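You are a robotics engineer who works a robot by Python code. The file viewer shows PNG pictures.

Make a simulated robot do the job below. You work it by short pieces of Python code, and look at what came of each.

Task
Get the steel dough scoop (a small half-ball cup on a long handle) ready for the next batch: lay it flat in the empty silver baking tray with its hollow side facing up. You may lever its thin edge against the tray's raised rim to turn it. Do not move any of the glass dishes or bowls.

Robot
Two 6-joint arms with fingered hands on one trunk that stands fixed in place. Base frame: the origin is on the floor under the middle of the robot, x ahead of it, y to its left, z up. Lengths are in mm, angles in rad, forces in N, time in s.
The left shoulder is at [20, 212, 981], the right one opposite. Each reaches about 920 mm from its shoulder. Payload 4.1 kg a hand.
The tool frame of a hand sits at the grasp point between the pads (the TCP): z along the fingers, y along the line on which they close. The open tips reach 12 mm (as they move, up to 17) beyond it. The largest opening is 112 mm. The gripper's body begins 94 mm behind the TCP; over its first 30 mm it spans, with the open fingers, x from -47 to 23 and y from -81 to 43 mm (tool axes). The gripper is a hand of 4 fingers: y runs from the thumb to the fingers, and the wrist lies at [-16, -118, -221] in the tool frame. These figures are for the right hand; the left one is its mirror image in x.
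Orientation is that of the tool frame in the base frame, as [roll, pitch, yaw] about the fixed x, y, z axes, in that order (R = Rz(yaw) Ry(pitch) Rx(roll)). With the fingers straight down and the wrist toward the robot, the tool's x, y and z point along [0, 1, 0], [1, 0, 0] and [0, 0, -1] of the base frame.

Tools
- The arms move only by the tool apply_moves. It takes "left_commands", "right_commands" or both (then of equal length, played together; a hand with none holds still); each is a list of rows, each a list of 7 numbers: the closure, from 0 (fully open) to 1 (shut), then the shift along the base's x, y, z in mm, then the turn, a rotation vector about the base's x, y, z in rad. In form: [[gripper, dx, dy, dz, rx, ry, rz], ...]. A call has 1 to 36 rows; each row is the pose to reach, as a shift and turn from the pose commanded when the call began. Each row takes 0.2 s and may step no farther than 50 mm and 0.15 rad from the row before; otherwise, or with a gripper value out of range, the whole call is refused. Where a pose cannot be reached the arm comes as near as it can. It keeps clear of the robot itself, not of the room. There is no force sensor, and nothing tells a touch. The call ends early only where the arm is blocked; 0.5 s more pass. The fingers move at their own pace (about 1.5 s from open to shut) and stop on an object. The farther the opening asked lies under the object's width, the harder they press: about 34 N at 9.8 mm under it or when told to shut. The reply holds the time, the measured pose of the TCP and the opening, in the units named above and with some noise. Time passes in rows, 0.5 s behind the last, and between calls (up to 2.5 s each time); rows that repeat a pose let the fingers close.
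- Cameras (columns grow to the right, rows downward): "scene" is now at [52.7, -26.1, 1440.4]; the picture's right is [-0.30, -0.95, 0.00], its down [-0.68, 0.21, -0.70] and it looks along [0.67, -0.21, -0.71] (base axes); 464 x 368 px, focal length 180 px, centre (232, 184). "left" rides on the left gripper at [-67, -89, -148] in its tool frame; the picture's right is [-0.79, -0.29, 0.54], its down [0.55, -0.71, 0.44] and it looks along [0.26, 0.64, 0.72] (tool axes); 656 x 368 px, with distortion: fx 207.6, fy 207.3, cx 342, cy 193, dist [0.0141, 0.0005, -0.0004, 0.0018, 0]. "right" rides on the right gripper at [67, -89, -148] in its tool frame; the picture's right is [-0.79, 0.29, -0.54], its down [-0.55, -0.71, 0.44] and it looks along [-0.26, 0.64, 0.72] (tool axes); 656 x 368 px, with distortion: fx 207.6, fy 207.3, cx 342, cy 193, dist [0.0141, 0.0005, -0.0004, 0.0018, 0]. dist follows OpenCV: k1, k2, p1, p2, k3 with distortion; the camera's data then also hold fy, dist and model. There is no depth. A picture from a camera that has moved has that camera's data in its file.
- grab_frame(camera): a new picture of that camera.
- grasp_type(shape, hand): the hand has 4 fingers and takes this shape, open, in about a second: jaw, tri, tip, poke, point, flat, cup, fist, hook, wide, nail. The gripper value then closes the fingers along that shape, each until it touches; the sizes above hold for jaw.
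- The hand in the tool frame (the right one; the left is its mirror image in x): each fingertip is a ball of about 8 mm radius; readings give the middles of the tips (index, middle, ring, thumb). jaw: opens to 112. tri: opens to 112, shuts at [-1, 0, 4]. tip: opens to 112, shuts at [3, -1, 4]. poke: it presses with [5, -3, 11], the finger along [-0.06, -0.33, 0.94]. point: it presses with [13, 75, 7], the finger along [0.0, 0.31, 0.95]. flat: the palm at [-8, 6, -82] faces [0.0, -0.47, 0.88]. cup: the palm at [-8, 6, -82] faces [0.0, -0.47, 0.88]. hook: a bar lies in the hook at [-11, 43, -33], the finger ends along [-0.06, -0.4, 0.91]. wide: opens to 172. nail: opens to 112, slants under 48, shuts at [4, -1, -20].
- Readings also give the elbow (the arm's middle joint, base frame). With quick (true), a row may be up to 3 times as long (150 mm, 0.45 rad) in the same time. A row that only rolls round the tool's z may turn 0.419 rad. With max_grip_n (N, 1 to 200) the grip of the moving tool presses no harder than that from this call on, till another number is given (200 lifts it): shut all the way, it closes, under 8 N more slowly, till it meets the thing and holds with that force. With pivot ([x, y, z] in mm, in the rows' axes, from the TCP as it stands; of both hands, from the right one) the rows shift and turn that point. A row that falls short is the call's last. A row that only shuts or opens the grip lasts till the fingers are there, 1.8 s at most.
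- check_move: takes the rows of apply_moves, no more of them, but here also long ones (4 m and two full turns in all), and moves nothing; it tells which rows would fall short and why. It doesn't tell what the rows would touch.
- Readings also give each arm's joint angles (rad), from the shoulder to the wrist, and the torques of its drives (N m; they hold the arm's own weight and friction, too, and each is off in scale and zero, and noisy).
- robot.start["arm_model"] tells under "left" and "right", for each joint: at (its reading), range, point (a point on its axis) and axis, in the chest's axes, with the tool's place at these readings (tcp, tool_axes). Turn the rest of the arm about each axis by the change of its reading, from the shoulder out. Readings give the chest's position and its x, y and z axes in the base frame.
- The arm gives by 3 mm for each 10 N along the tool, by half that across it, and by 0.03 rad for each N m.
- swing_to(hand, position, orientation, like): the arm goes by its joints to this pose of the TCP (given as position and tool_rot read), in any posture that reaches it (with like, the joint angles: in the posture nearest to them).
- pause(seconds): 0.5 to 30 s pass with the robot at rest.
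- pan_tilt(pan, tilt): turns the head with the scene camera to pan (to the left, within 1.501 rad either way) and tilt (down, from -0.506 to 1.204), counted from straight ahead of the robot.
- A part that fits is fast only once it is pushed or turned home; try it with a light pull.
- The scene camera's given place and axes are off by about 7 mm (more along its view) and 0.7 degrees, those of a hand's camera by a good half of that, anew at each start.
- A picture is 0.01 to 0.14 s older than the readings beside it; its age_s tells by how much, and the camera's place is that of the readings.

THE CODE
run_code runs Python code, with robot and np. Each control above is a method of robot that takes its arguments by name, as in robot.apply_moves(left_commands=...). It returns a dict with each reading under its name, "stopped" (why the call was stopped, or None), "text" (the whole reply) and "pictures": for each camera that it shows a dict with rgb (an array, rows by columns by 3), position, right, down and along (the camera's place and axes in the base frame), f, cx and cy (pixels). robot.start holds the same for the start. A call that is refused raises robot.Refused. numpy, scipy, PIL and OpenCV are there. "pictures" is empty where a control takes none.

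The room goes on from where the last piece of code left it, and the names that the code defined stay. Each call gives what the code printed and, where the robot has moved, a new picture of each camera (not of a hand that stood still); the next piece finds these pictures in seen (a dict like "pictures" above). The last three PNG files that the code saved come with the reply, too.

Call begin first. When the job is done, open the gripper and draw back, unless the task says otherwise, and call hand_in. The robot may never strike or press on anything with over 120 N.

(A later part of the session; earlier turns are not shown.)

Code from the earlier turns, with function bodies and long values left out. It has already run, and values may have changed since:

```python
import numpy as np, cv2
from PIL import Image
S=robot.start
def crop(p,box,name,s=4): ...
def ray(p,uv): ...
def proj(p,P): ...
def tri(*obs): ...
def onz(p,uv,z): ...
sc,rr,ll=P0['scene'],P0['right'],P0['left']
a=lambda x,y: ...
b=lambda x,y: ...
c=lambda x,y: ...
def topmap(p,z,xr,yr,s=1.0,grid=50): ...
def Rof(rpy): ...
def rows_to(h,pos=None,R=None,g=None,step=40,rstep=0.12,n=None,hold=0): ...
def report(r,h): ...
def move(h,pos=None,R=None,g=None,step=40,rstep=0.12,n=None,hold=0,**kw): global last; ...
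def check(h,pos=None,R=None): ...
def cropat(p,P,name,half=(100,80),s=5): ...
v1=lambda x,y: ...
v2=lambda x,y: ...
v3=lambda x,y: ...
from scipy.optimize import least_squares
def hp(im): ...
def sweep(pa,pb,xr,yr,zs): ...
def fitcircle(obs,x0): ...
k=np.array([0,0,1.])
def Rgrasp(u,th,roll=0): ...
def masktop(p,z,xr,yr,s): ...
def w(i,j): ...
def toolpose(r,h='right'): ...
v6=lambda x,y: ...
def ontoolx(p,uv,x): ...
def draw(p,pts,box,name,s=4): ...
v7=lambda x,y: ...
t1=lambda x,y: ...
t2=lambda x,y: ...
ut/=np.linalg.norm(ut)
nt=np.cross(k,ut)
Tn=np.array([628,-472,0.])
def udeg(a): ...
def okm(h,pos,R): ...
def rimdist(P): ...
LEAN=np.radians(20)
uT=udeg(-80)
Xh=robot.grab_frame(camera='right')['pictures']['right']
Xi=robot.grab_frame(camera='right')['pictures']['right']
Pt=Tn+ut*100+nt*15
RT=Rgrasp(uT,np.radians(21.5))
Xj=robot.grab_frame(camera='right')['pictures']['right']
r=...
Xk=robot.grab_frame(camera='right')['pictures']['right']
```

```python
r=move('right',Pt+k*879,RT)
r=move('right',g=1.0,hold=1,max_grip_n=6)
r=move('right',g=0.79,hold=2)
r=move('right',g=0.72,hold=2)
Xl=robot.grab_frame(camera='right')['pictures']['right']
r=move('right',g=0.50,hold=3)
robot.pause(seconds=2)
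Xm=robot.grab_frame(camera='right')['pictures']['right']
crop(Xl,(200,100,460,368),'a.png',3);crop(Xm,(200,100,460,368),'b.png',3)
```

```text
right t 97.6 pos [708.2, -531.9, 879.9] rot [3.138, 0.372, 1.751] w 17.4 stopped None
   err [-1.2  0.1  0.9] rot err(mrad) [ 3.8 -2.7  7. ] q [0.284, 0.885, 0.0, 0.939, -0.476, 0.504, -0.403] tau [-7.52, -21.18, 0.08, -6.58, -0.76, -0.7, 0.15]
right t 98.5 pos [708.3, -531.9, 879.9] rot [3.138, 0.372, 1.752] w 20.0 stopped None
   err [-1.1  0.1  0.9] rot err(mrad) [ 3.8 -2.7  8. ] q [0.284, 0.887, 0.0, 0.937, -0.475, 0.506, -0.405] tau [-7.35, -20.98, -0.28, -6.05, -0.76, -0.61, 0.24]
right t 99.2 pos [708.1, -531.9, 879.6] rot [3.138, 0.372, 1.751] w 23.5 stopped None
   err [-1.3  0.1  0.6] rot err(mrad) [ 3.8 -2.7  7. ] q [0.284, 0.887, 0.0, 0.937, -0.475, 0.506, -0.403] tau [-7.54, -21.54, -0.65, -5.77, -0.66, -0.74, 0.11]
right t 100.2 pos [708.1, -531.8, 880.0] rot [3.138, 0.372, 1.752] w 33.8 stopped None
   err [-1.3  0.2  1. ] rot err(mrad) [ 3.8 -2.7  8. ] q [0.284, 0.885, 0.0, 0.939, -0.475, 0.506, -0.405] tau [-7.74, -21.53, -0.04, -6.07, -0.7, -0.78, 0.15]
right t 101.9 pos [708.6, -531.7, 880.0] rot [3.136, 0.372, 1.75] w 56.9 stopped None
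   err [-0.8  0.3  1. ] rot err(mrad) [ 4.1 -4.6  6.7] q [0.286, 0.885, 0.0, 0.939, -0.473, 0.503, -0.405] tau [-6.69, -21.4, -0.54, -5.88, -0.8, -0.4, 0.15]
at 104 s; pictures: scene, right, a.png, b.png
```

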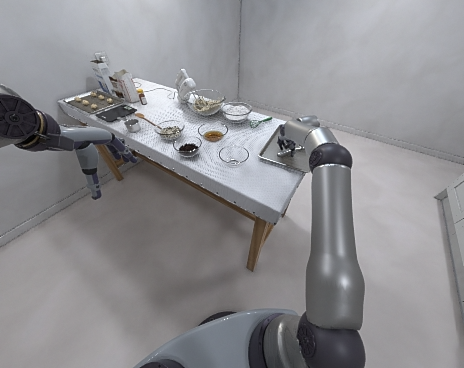

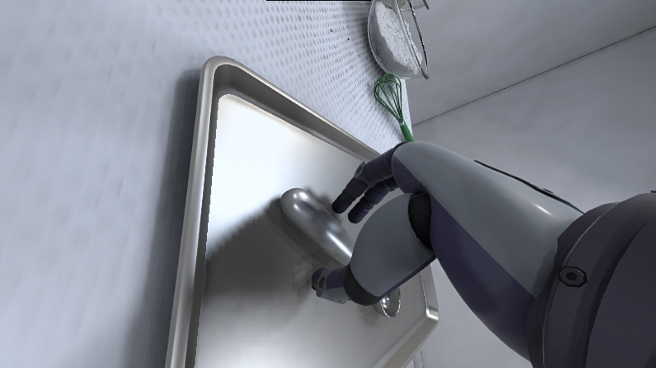

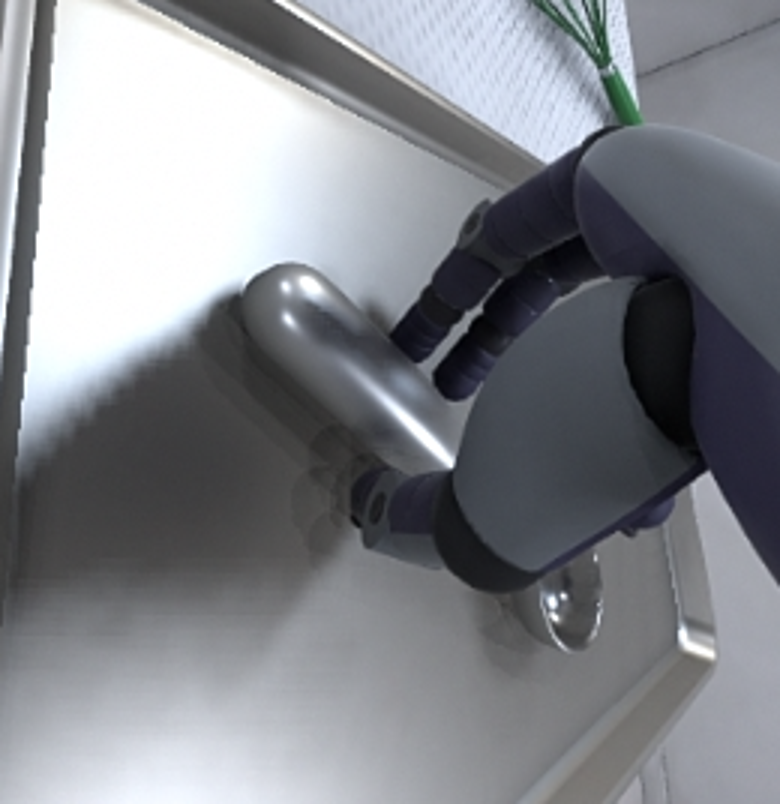

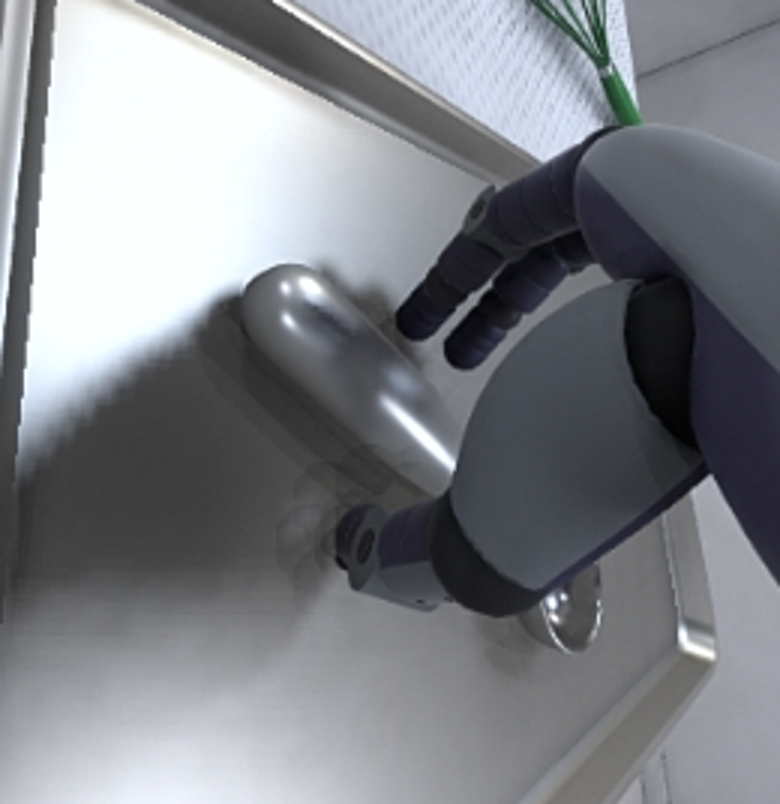

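```python
r=move('right',Pt+k*930,RT,step=10)
Z0=robot.grab_frame(camera='right')['pictures']['right']
r=move('right',[640,-520,990],RT,step=25)
Z1=robot.grab_frame(camera='right')['pictures']['right']
Rv2=Rof([np.pi,0,1.0])
print(okm('right',[580,-630,990],Rv2))
r=move('right',[580,-630,990],Rv2,step=30)
Z2=robot.grab_frame(camera='right')['pictures']['right']
Cc=Pt+uT*98+k*878
cropat(Z0,Cc,'a.png',(50,50),8);cropat(Z1,Cc,'b.png',(50,50),8);cropat(Z2,Cc,'c.png',(50,50),8)
```

```text
right t 105.5 pos [707.9, -530.8, 931.2] rot [3.14, 0.372, 1.751] w 56.2 stopped None
   err [-1.5  1.2  1.2] rot err(mrad) [ 3.5 -0.9  6.3] q [0.253, 0.867, 0.0, 0.798, -0.41, 0.663, -0.476] tau [-8.18, -22.61, -0.28, -7.48, -0.84, -0.94, 0.18]
right t 106.7 pos [639.7, -518.5, 991.9] rot [3.138, 0.373, 1.751] w 56.2 stopped None
   err [-0.3  1.5  1.9] rot err(mrad) [ 2.8 -2.9  7. ] q [0.232, 0.559, 0.0, 1.234, -0.515, 0.557, -0.346] tau [-6.95, -19.28, -0.27, -7.46, -0.89, -0.98, 0.14]
every row is in reach
right t 108.6 pos [580.1, -629.9, 990.2] rot [3.141, -0.001, 0.997] w 56.2 stopped None
   err [0.1 0.1 0.2] rot err(mrad) [ 0.5 -1.  -3. ] q [0.426, 0.592, 0.0, 1.016, -0.48, 0.761, 0.262] tau [-6.6, -21.2, -0.41, -6.99, -1.07, -1.0, 0.22]
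a.png box (301, 233, 401, 333) s 8
b.png box (288, 200, 388, 300) s 8
c.png box (234, 113, 334, 213) s 8
at 109 s; pictures: scene, right, a.png, b.png, c.png
```

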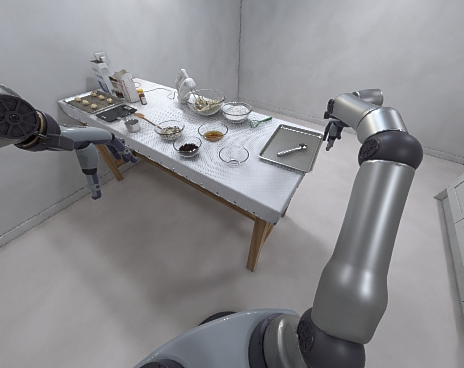

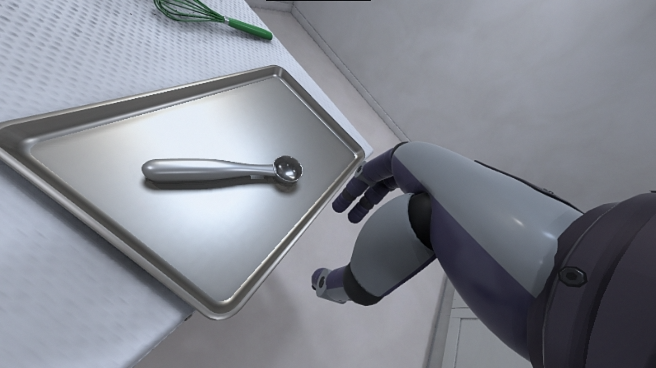

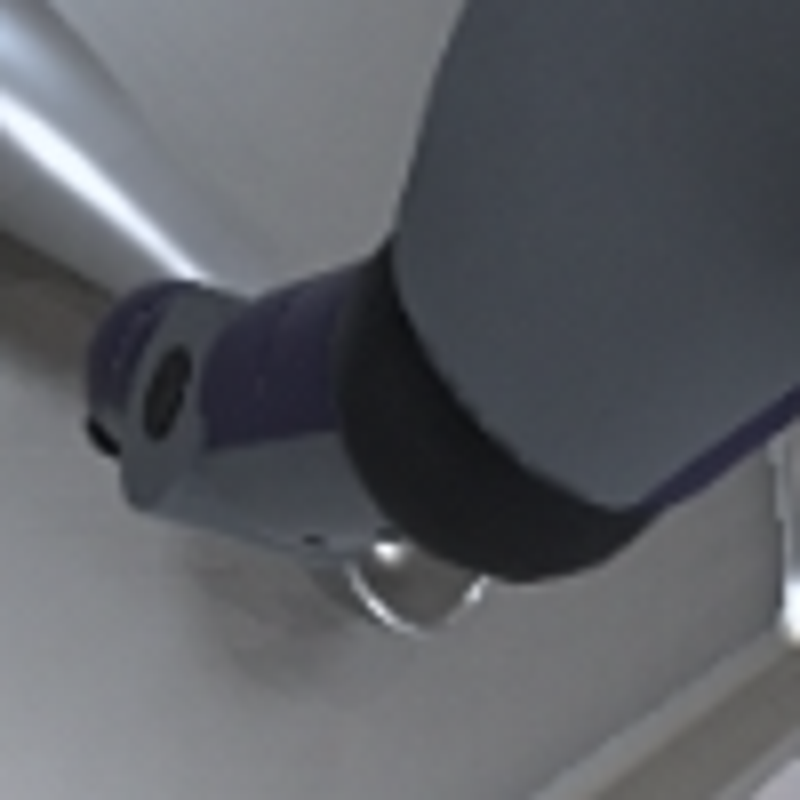

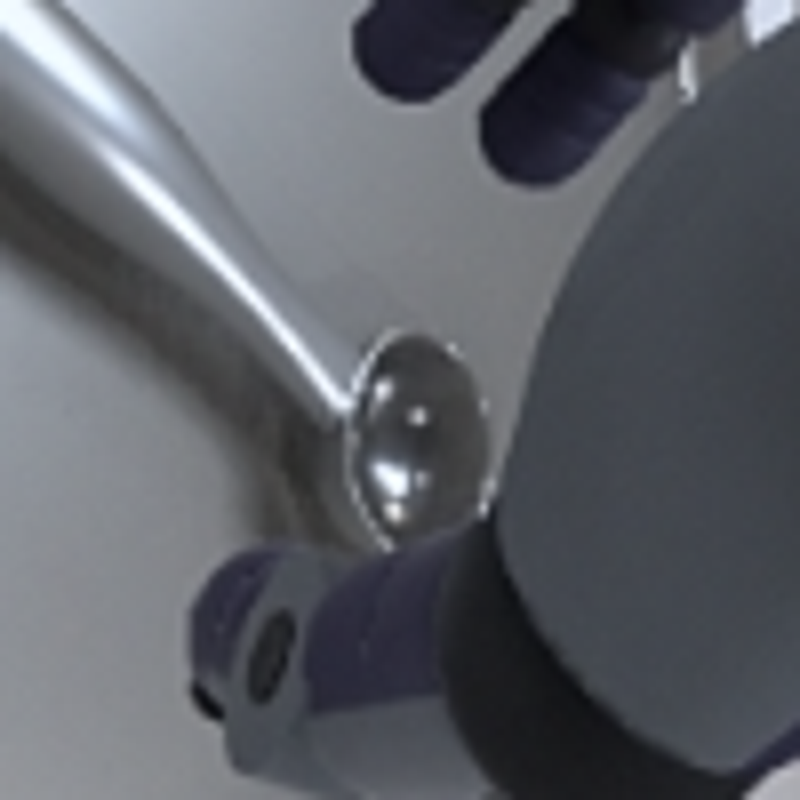

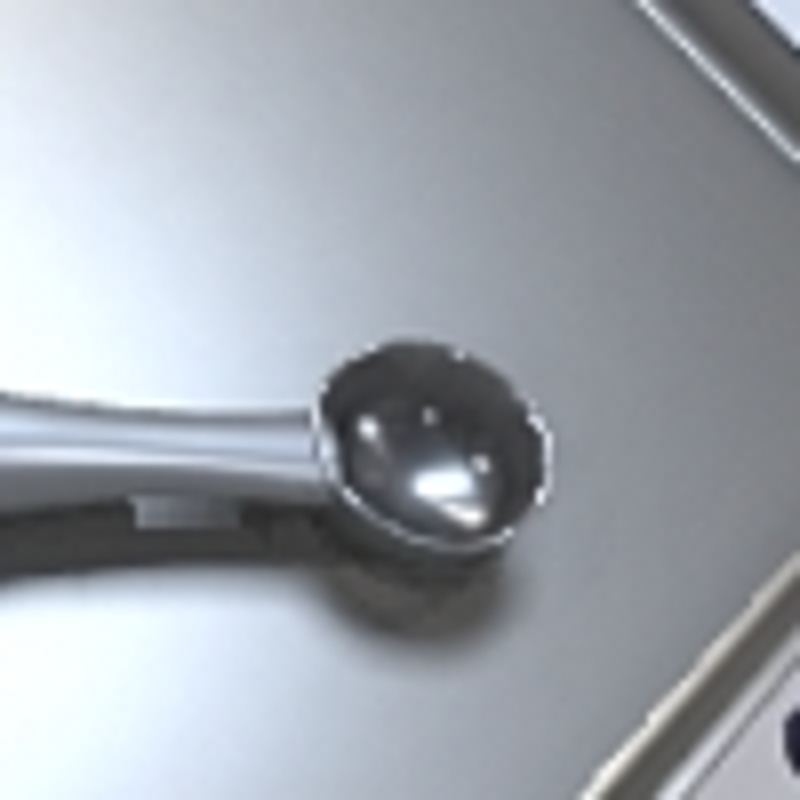

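```python
z0=lambda x,y:(Z0,(301+x/8-.5,233+y/8-.5));z1=lambda x,y:(Z1,(288+x/8-.5,200+y/8-.5));z2=lambda x,y:(Z2,(234+x/8-.5,113+y/8-.5))
xm=lambda x,y:(Xm,(200+x/3-.5,100+y/3-.5))
ob=[z1(400,331),z1(365,368),z1(349,430),z1(360,500),z1(390,547),z1(486,510),z1(487,405),z1(450,345),
    z2(317,420),z2(330,380),z2(370,350),z2(420,339),z2(462,353),z2(535,422),z2(550,465),z2(535,510),z2(490,543),z2(420,540),z2(350,497),
    z0(355,575),z0(400,625),z0(478,590),xm(543,610),xm(555,640),xm(577,652),xm(597,632),xm(602,600)]
def fit3(ob,x0):
    def f(x):
        N=np.array([x[3],x[4],1]);N/=np.linalg.norm(N);e=[]
        for p,uv in ob:
            o,d=ray(p,uv);q=o+d*((x[:3]-o)@N)/(d@N);e.append(np.linalg.norm(q-x[:3])-x[5])
        return e
    s=least_squares(f,x0);return s.x,np.abs(s.fun).max()
x,e=fit3(ob,[*Cc,0,0,22]);N=np.array([x[3],x[4],1]);N/=np.linalg.norm(N)
print(x,e,'tilt',np.degrees(np.arccos(N[2])),'along',np.degrees(np.arcsin(N@uT)),'across',np.degrees(np.arcsin(N@np.cross(k,uT))))
robot.pause(seconds=3)
Z3=robot.grab_frame(camera='right')['pictures']['right']
Image.fromarray(topmap(Z3,859,(480,1020),(-860,-330),2.0,50)).save('a.png')
cropat(Z3,Pt+uT*45+k*872,'b.png',(100,50),6)
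```

```text
[ 719.2 -632.1  881.5   -0.     0.1   22.2] 2.1862251064860914 tilt 4.095514568907693 along -3.8251984868754243 across -1.4610741440174553
b.png box (147, 115, 347, 215) s 6
at 112 s; pictures: scene, a.png, b.png
```

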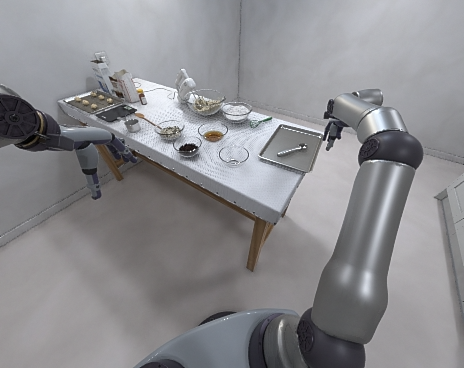

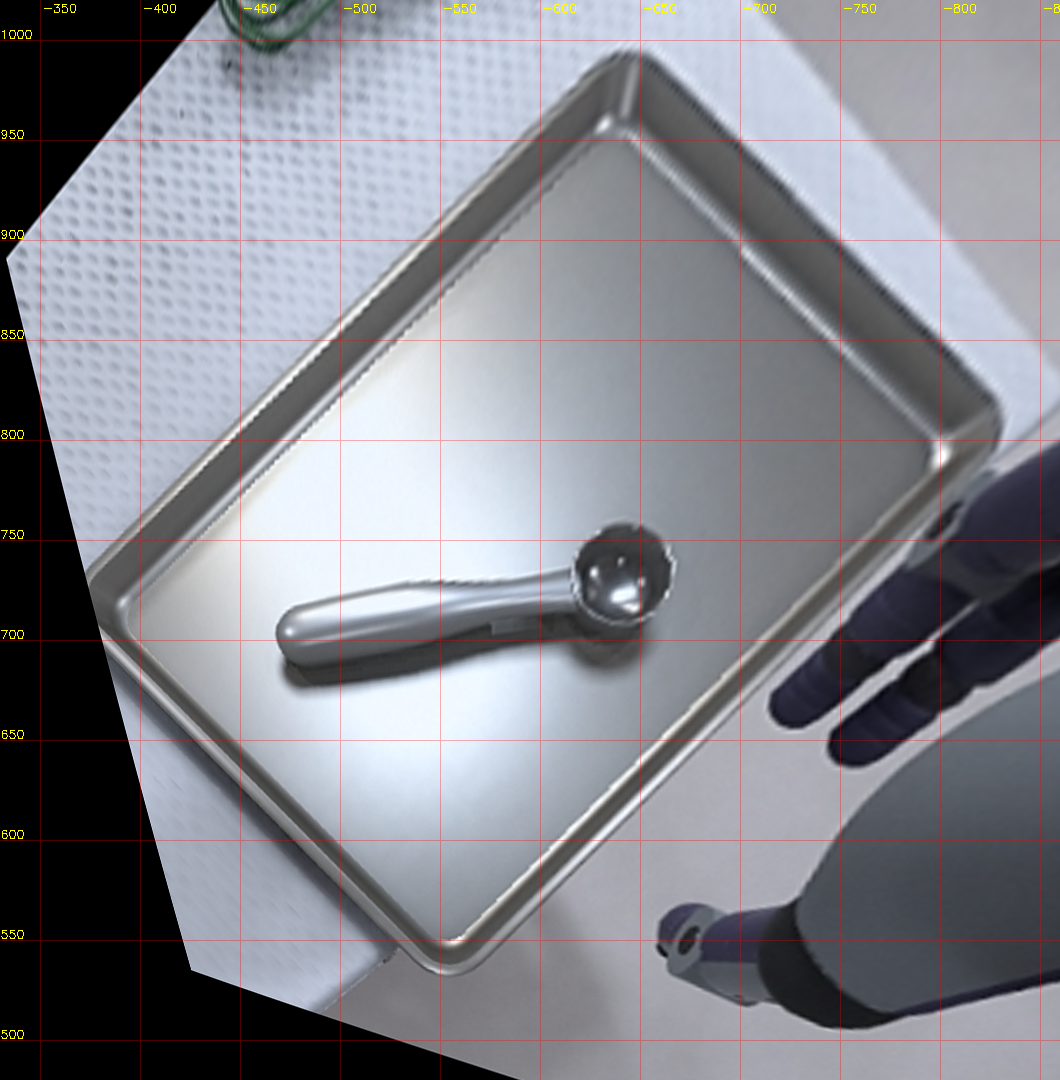

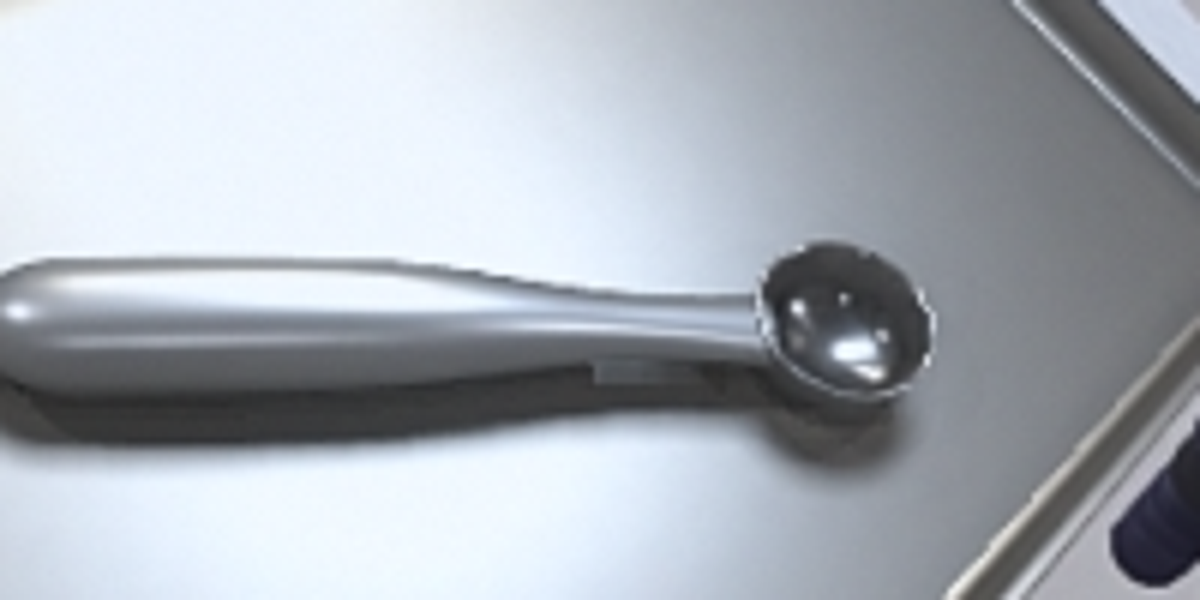

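```python
r=move('right',S['right_position'],Rof(S['right_tool_rot']),g=0.0,step=30,hold=2,max_grip_n=200)
r=robot.grasp_type(shape='jaw',hand='right')
robot.pause(seconds=3)
F=robot.grab_frame(camera='right')['pictures']['right'];Fs=robot.grab_frame(camera='scene')['pictures']['scene']
def anag(A,B):
    ga=cv2.cvtColor(A,cv2.COLOR_RGB2GRAY).astype(float);gb=cv2.cvtColor(B,cv2.COLOR_RGB2GRAY).astype(float);gb*=ga.mean()/gb.mean()
    return np.clip(np.dstack([ga,gb,gb]),0,255).astype(np.uint8)
crop(anag(rr['rgb'],F['rgb']),(0,0,400,250),'a.png',3)
crop(F,(0,0,400,250),'b.png',3)
crop(anag(sc['rgb'],Fs['rgb']),(150,55,340,200),'c.png',6)
print(r['right_width'],r['left_width'])
```

```text
right t 113.6 pos [440.4, -501.6, 1106.6] rot [3.141, -0.001, 1.099] w 105.8 stopped None
   err [-0.3 -0.3 -0.3] rot err(mrad) [ 0. -0.  2.] q [0.202, 0.003, 0.0, 1.682, -0.616, 0.791, 0.45] tau [-2.94, -9.56, -0.45, -7.28, -1.09, -0.81, 0.1]
105.8 111.6
at 118 s; pictures: scene, right, a.png, b.png, c.png
```

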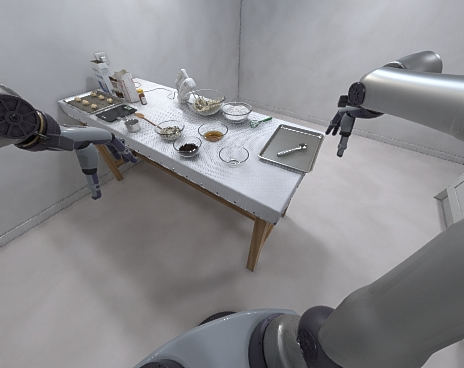

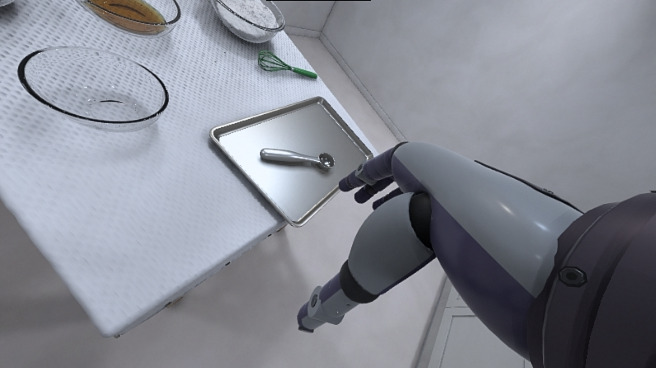

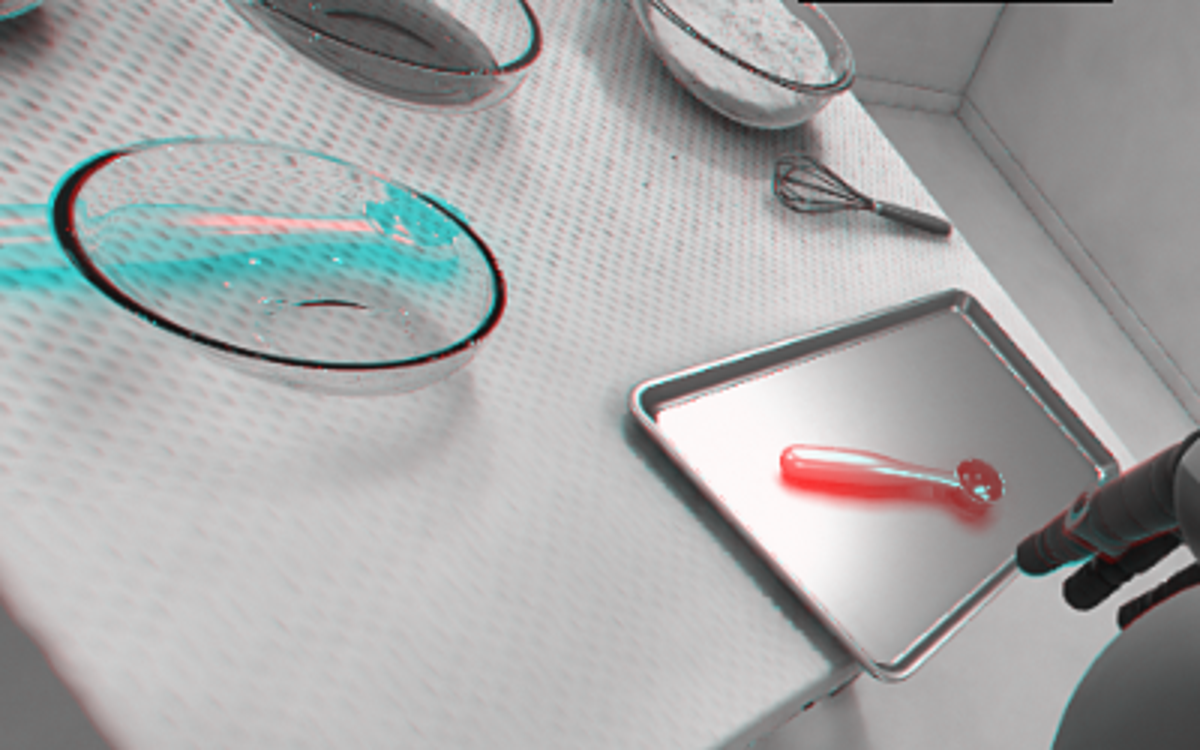

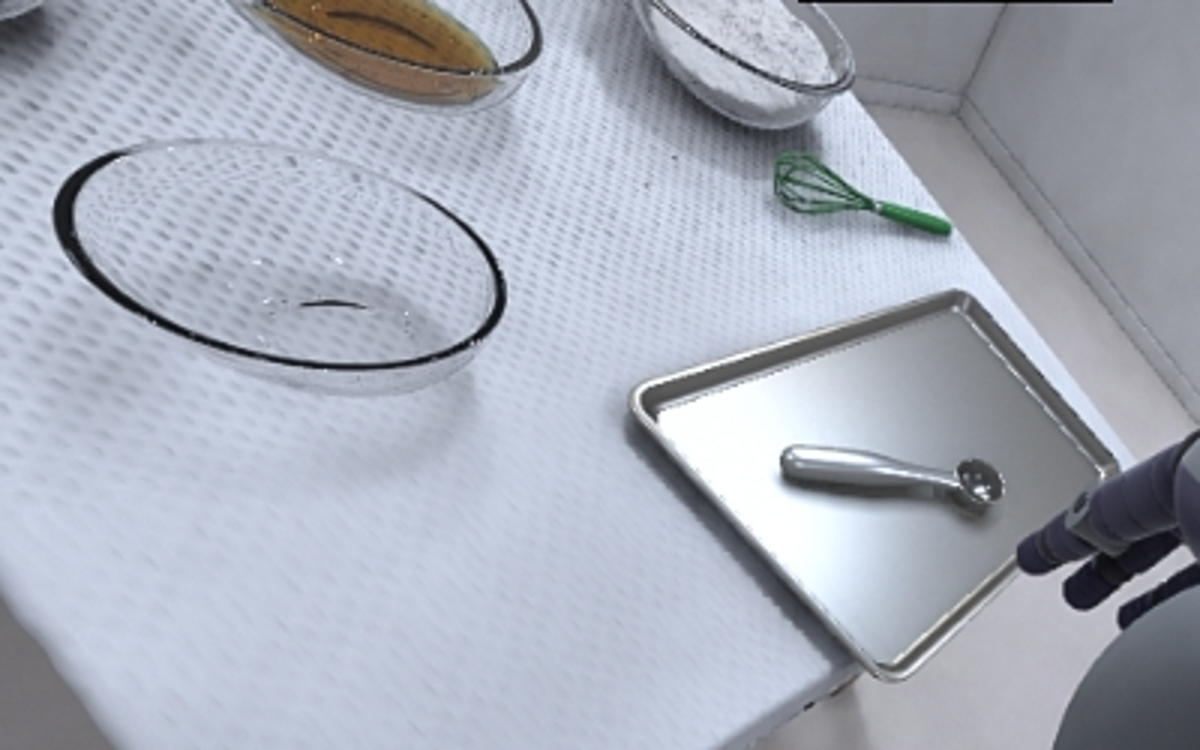

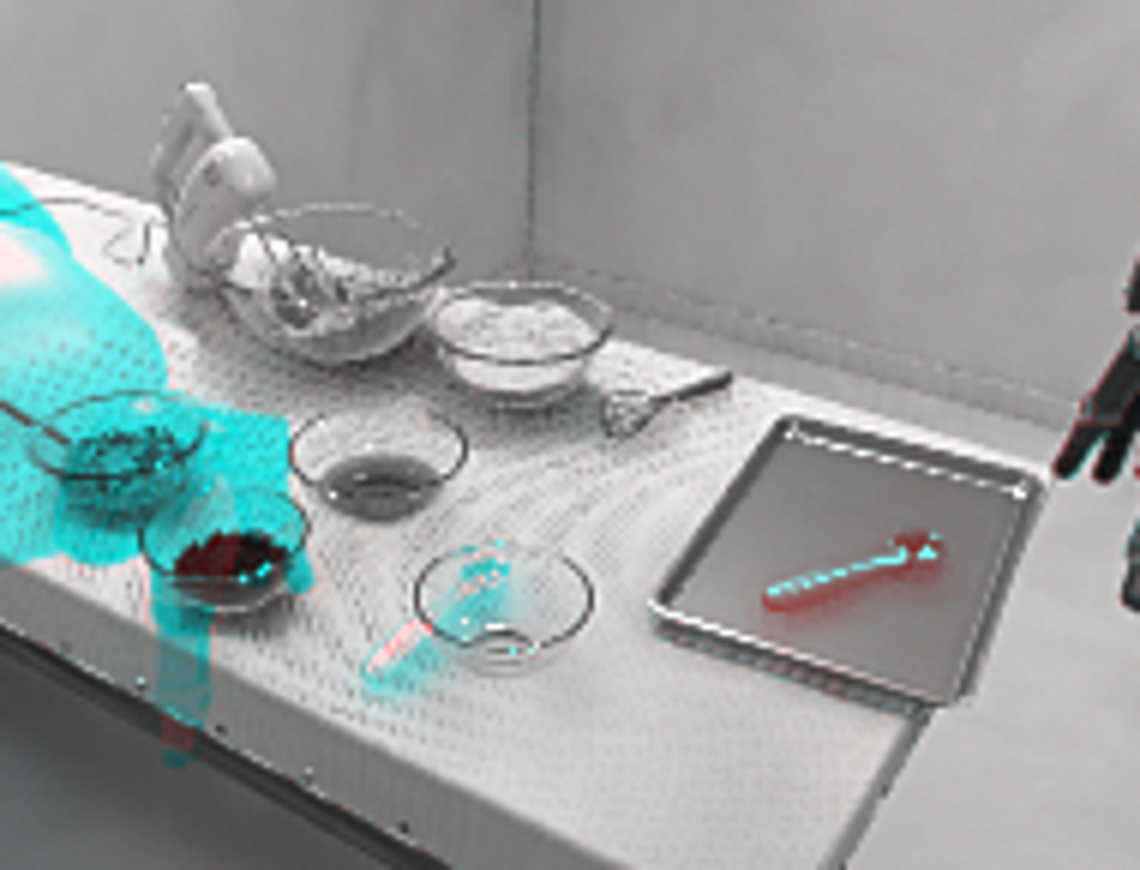

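Request:
hand_in()

```text
Handed in.
```

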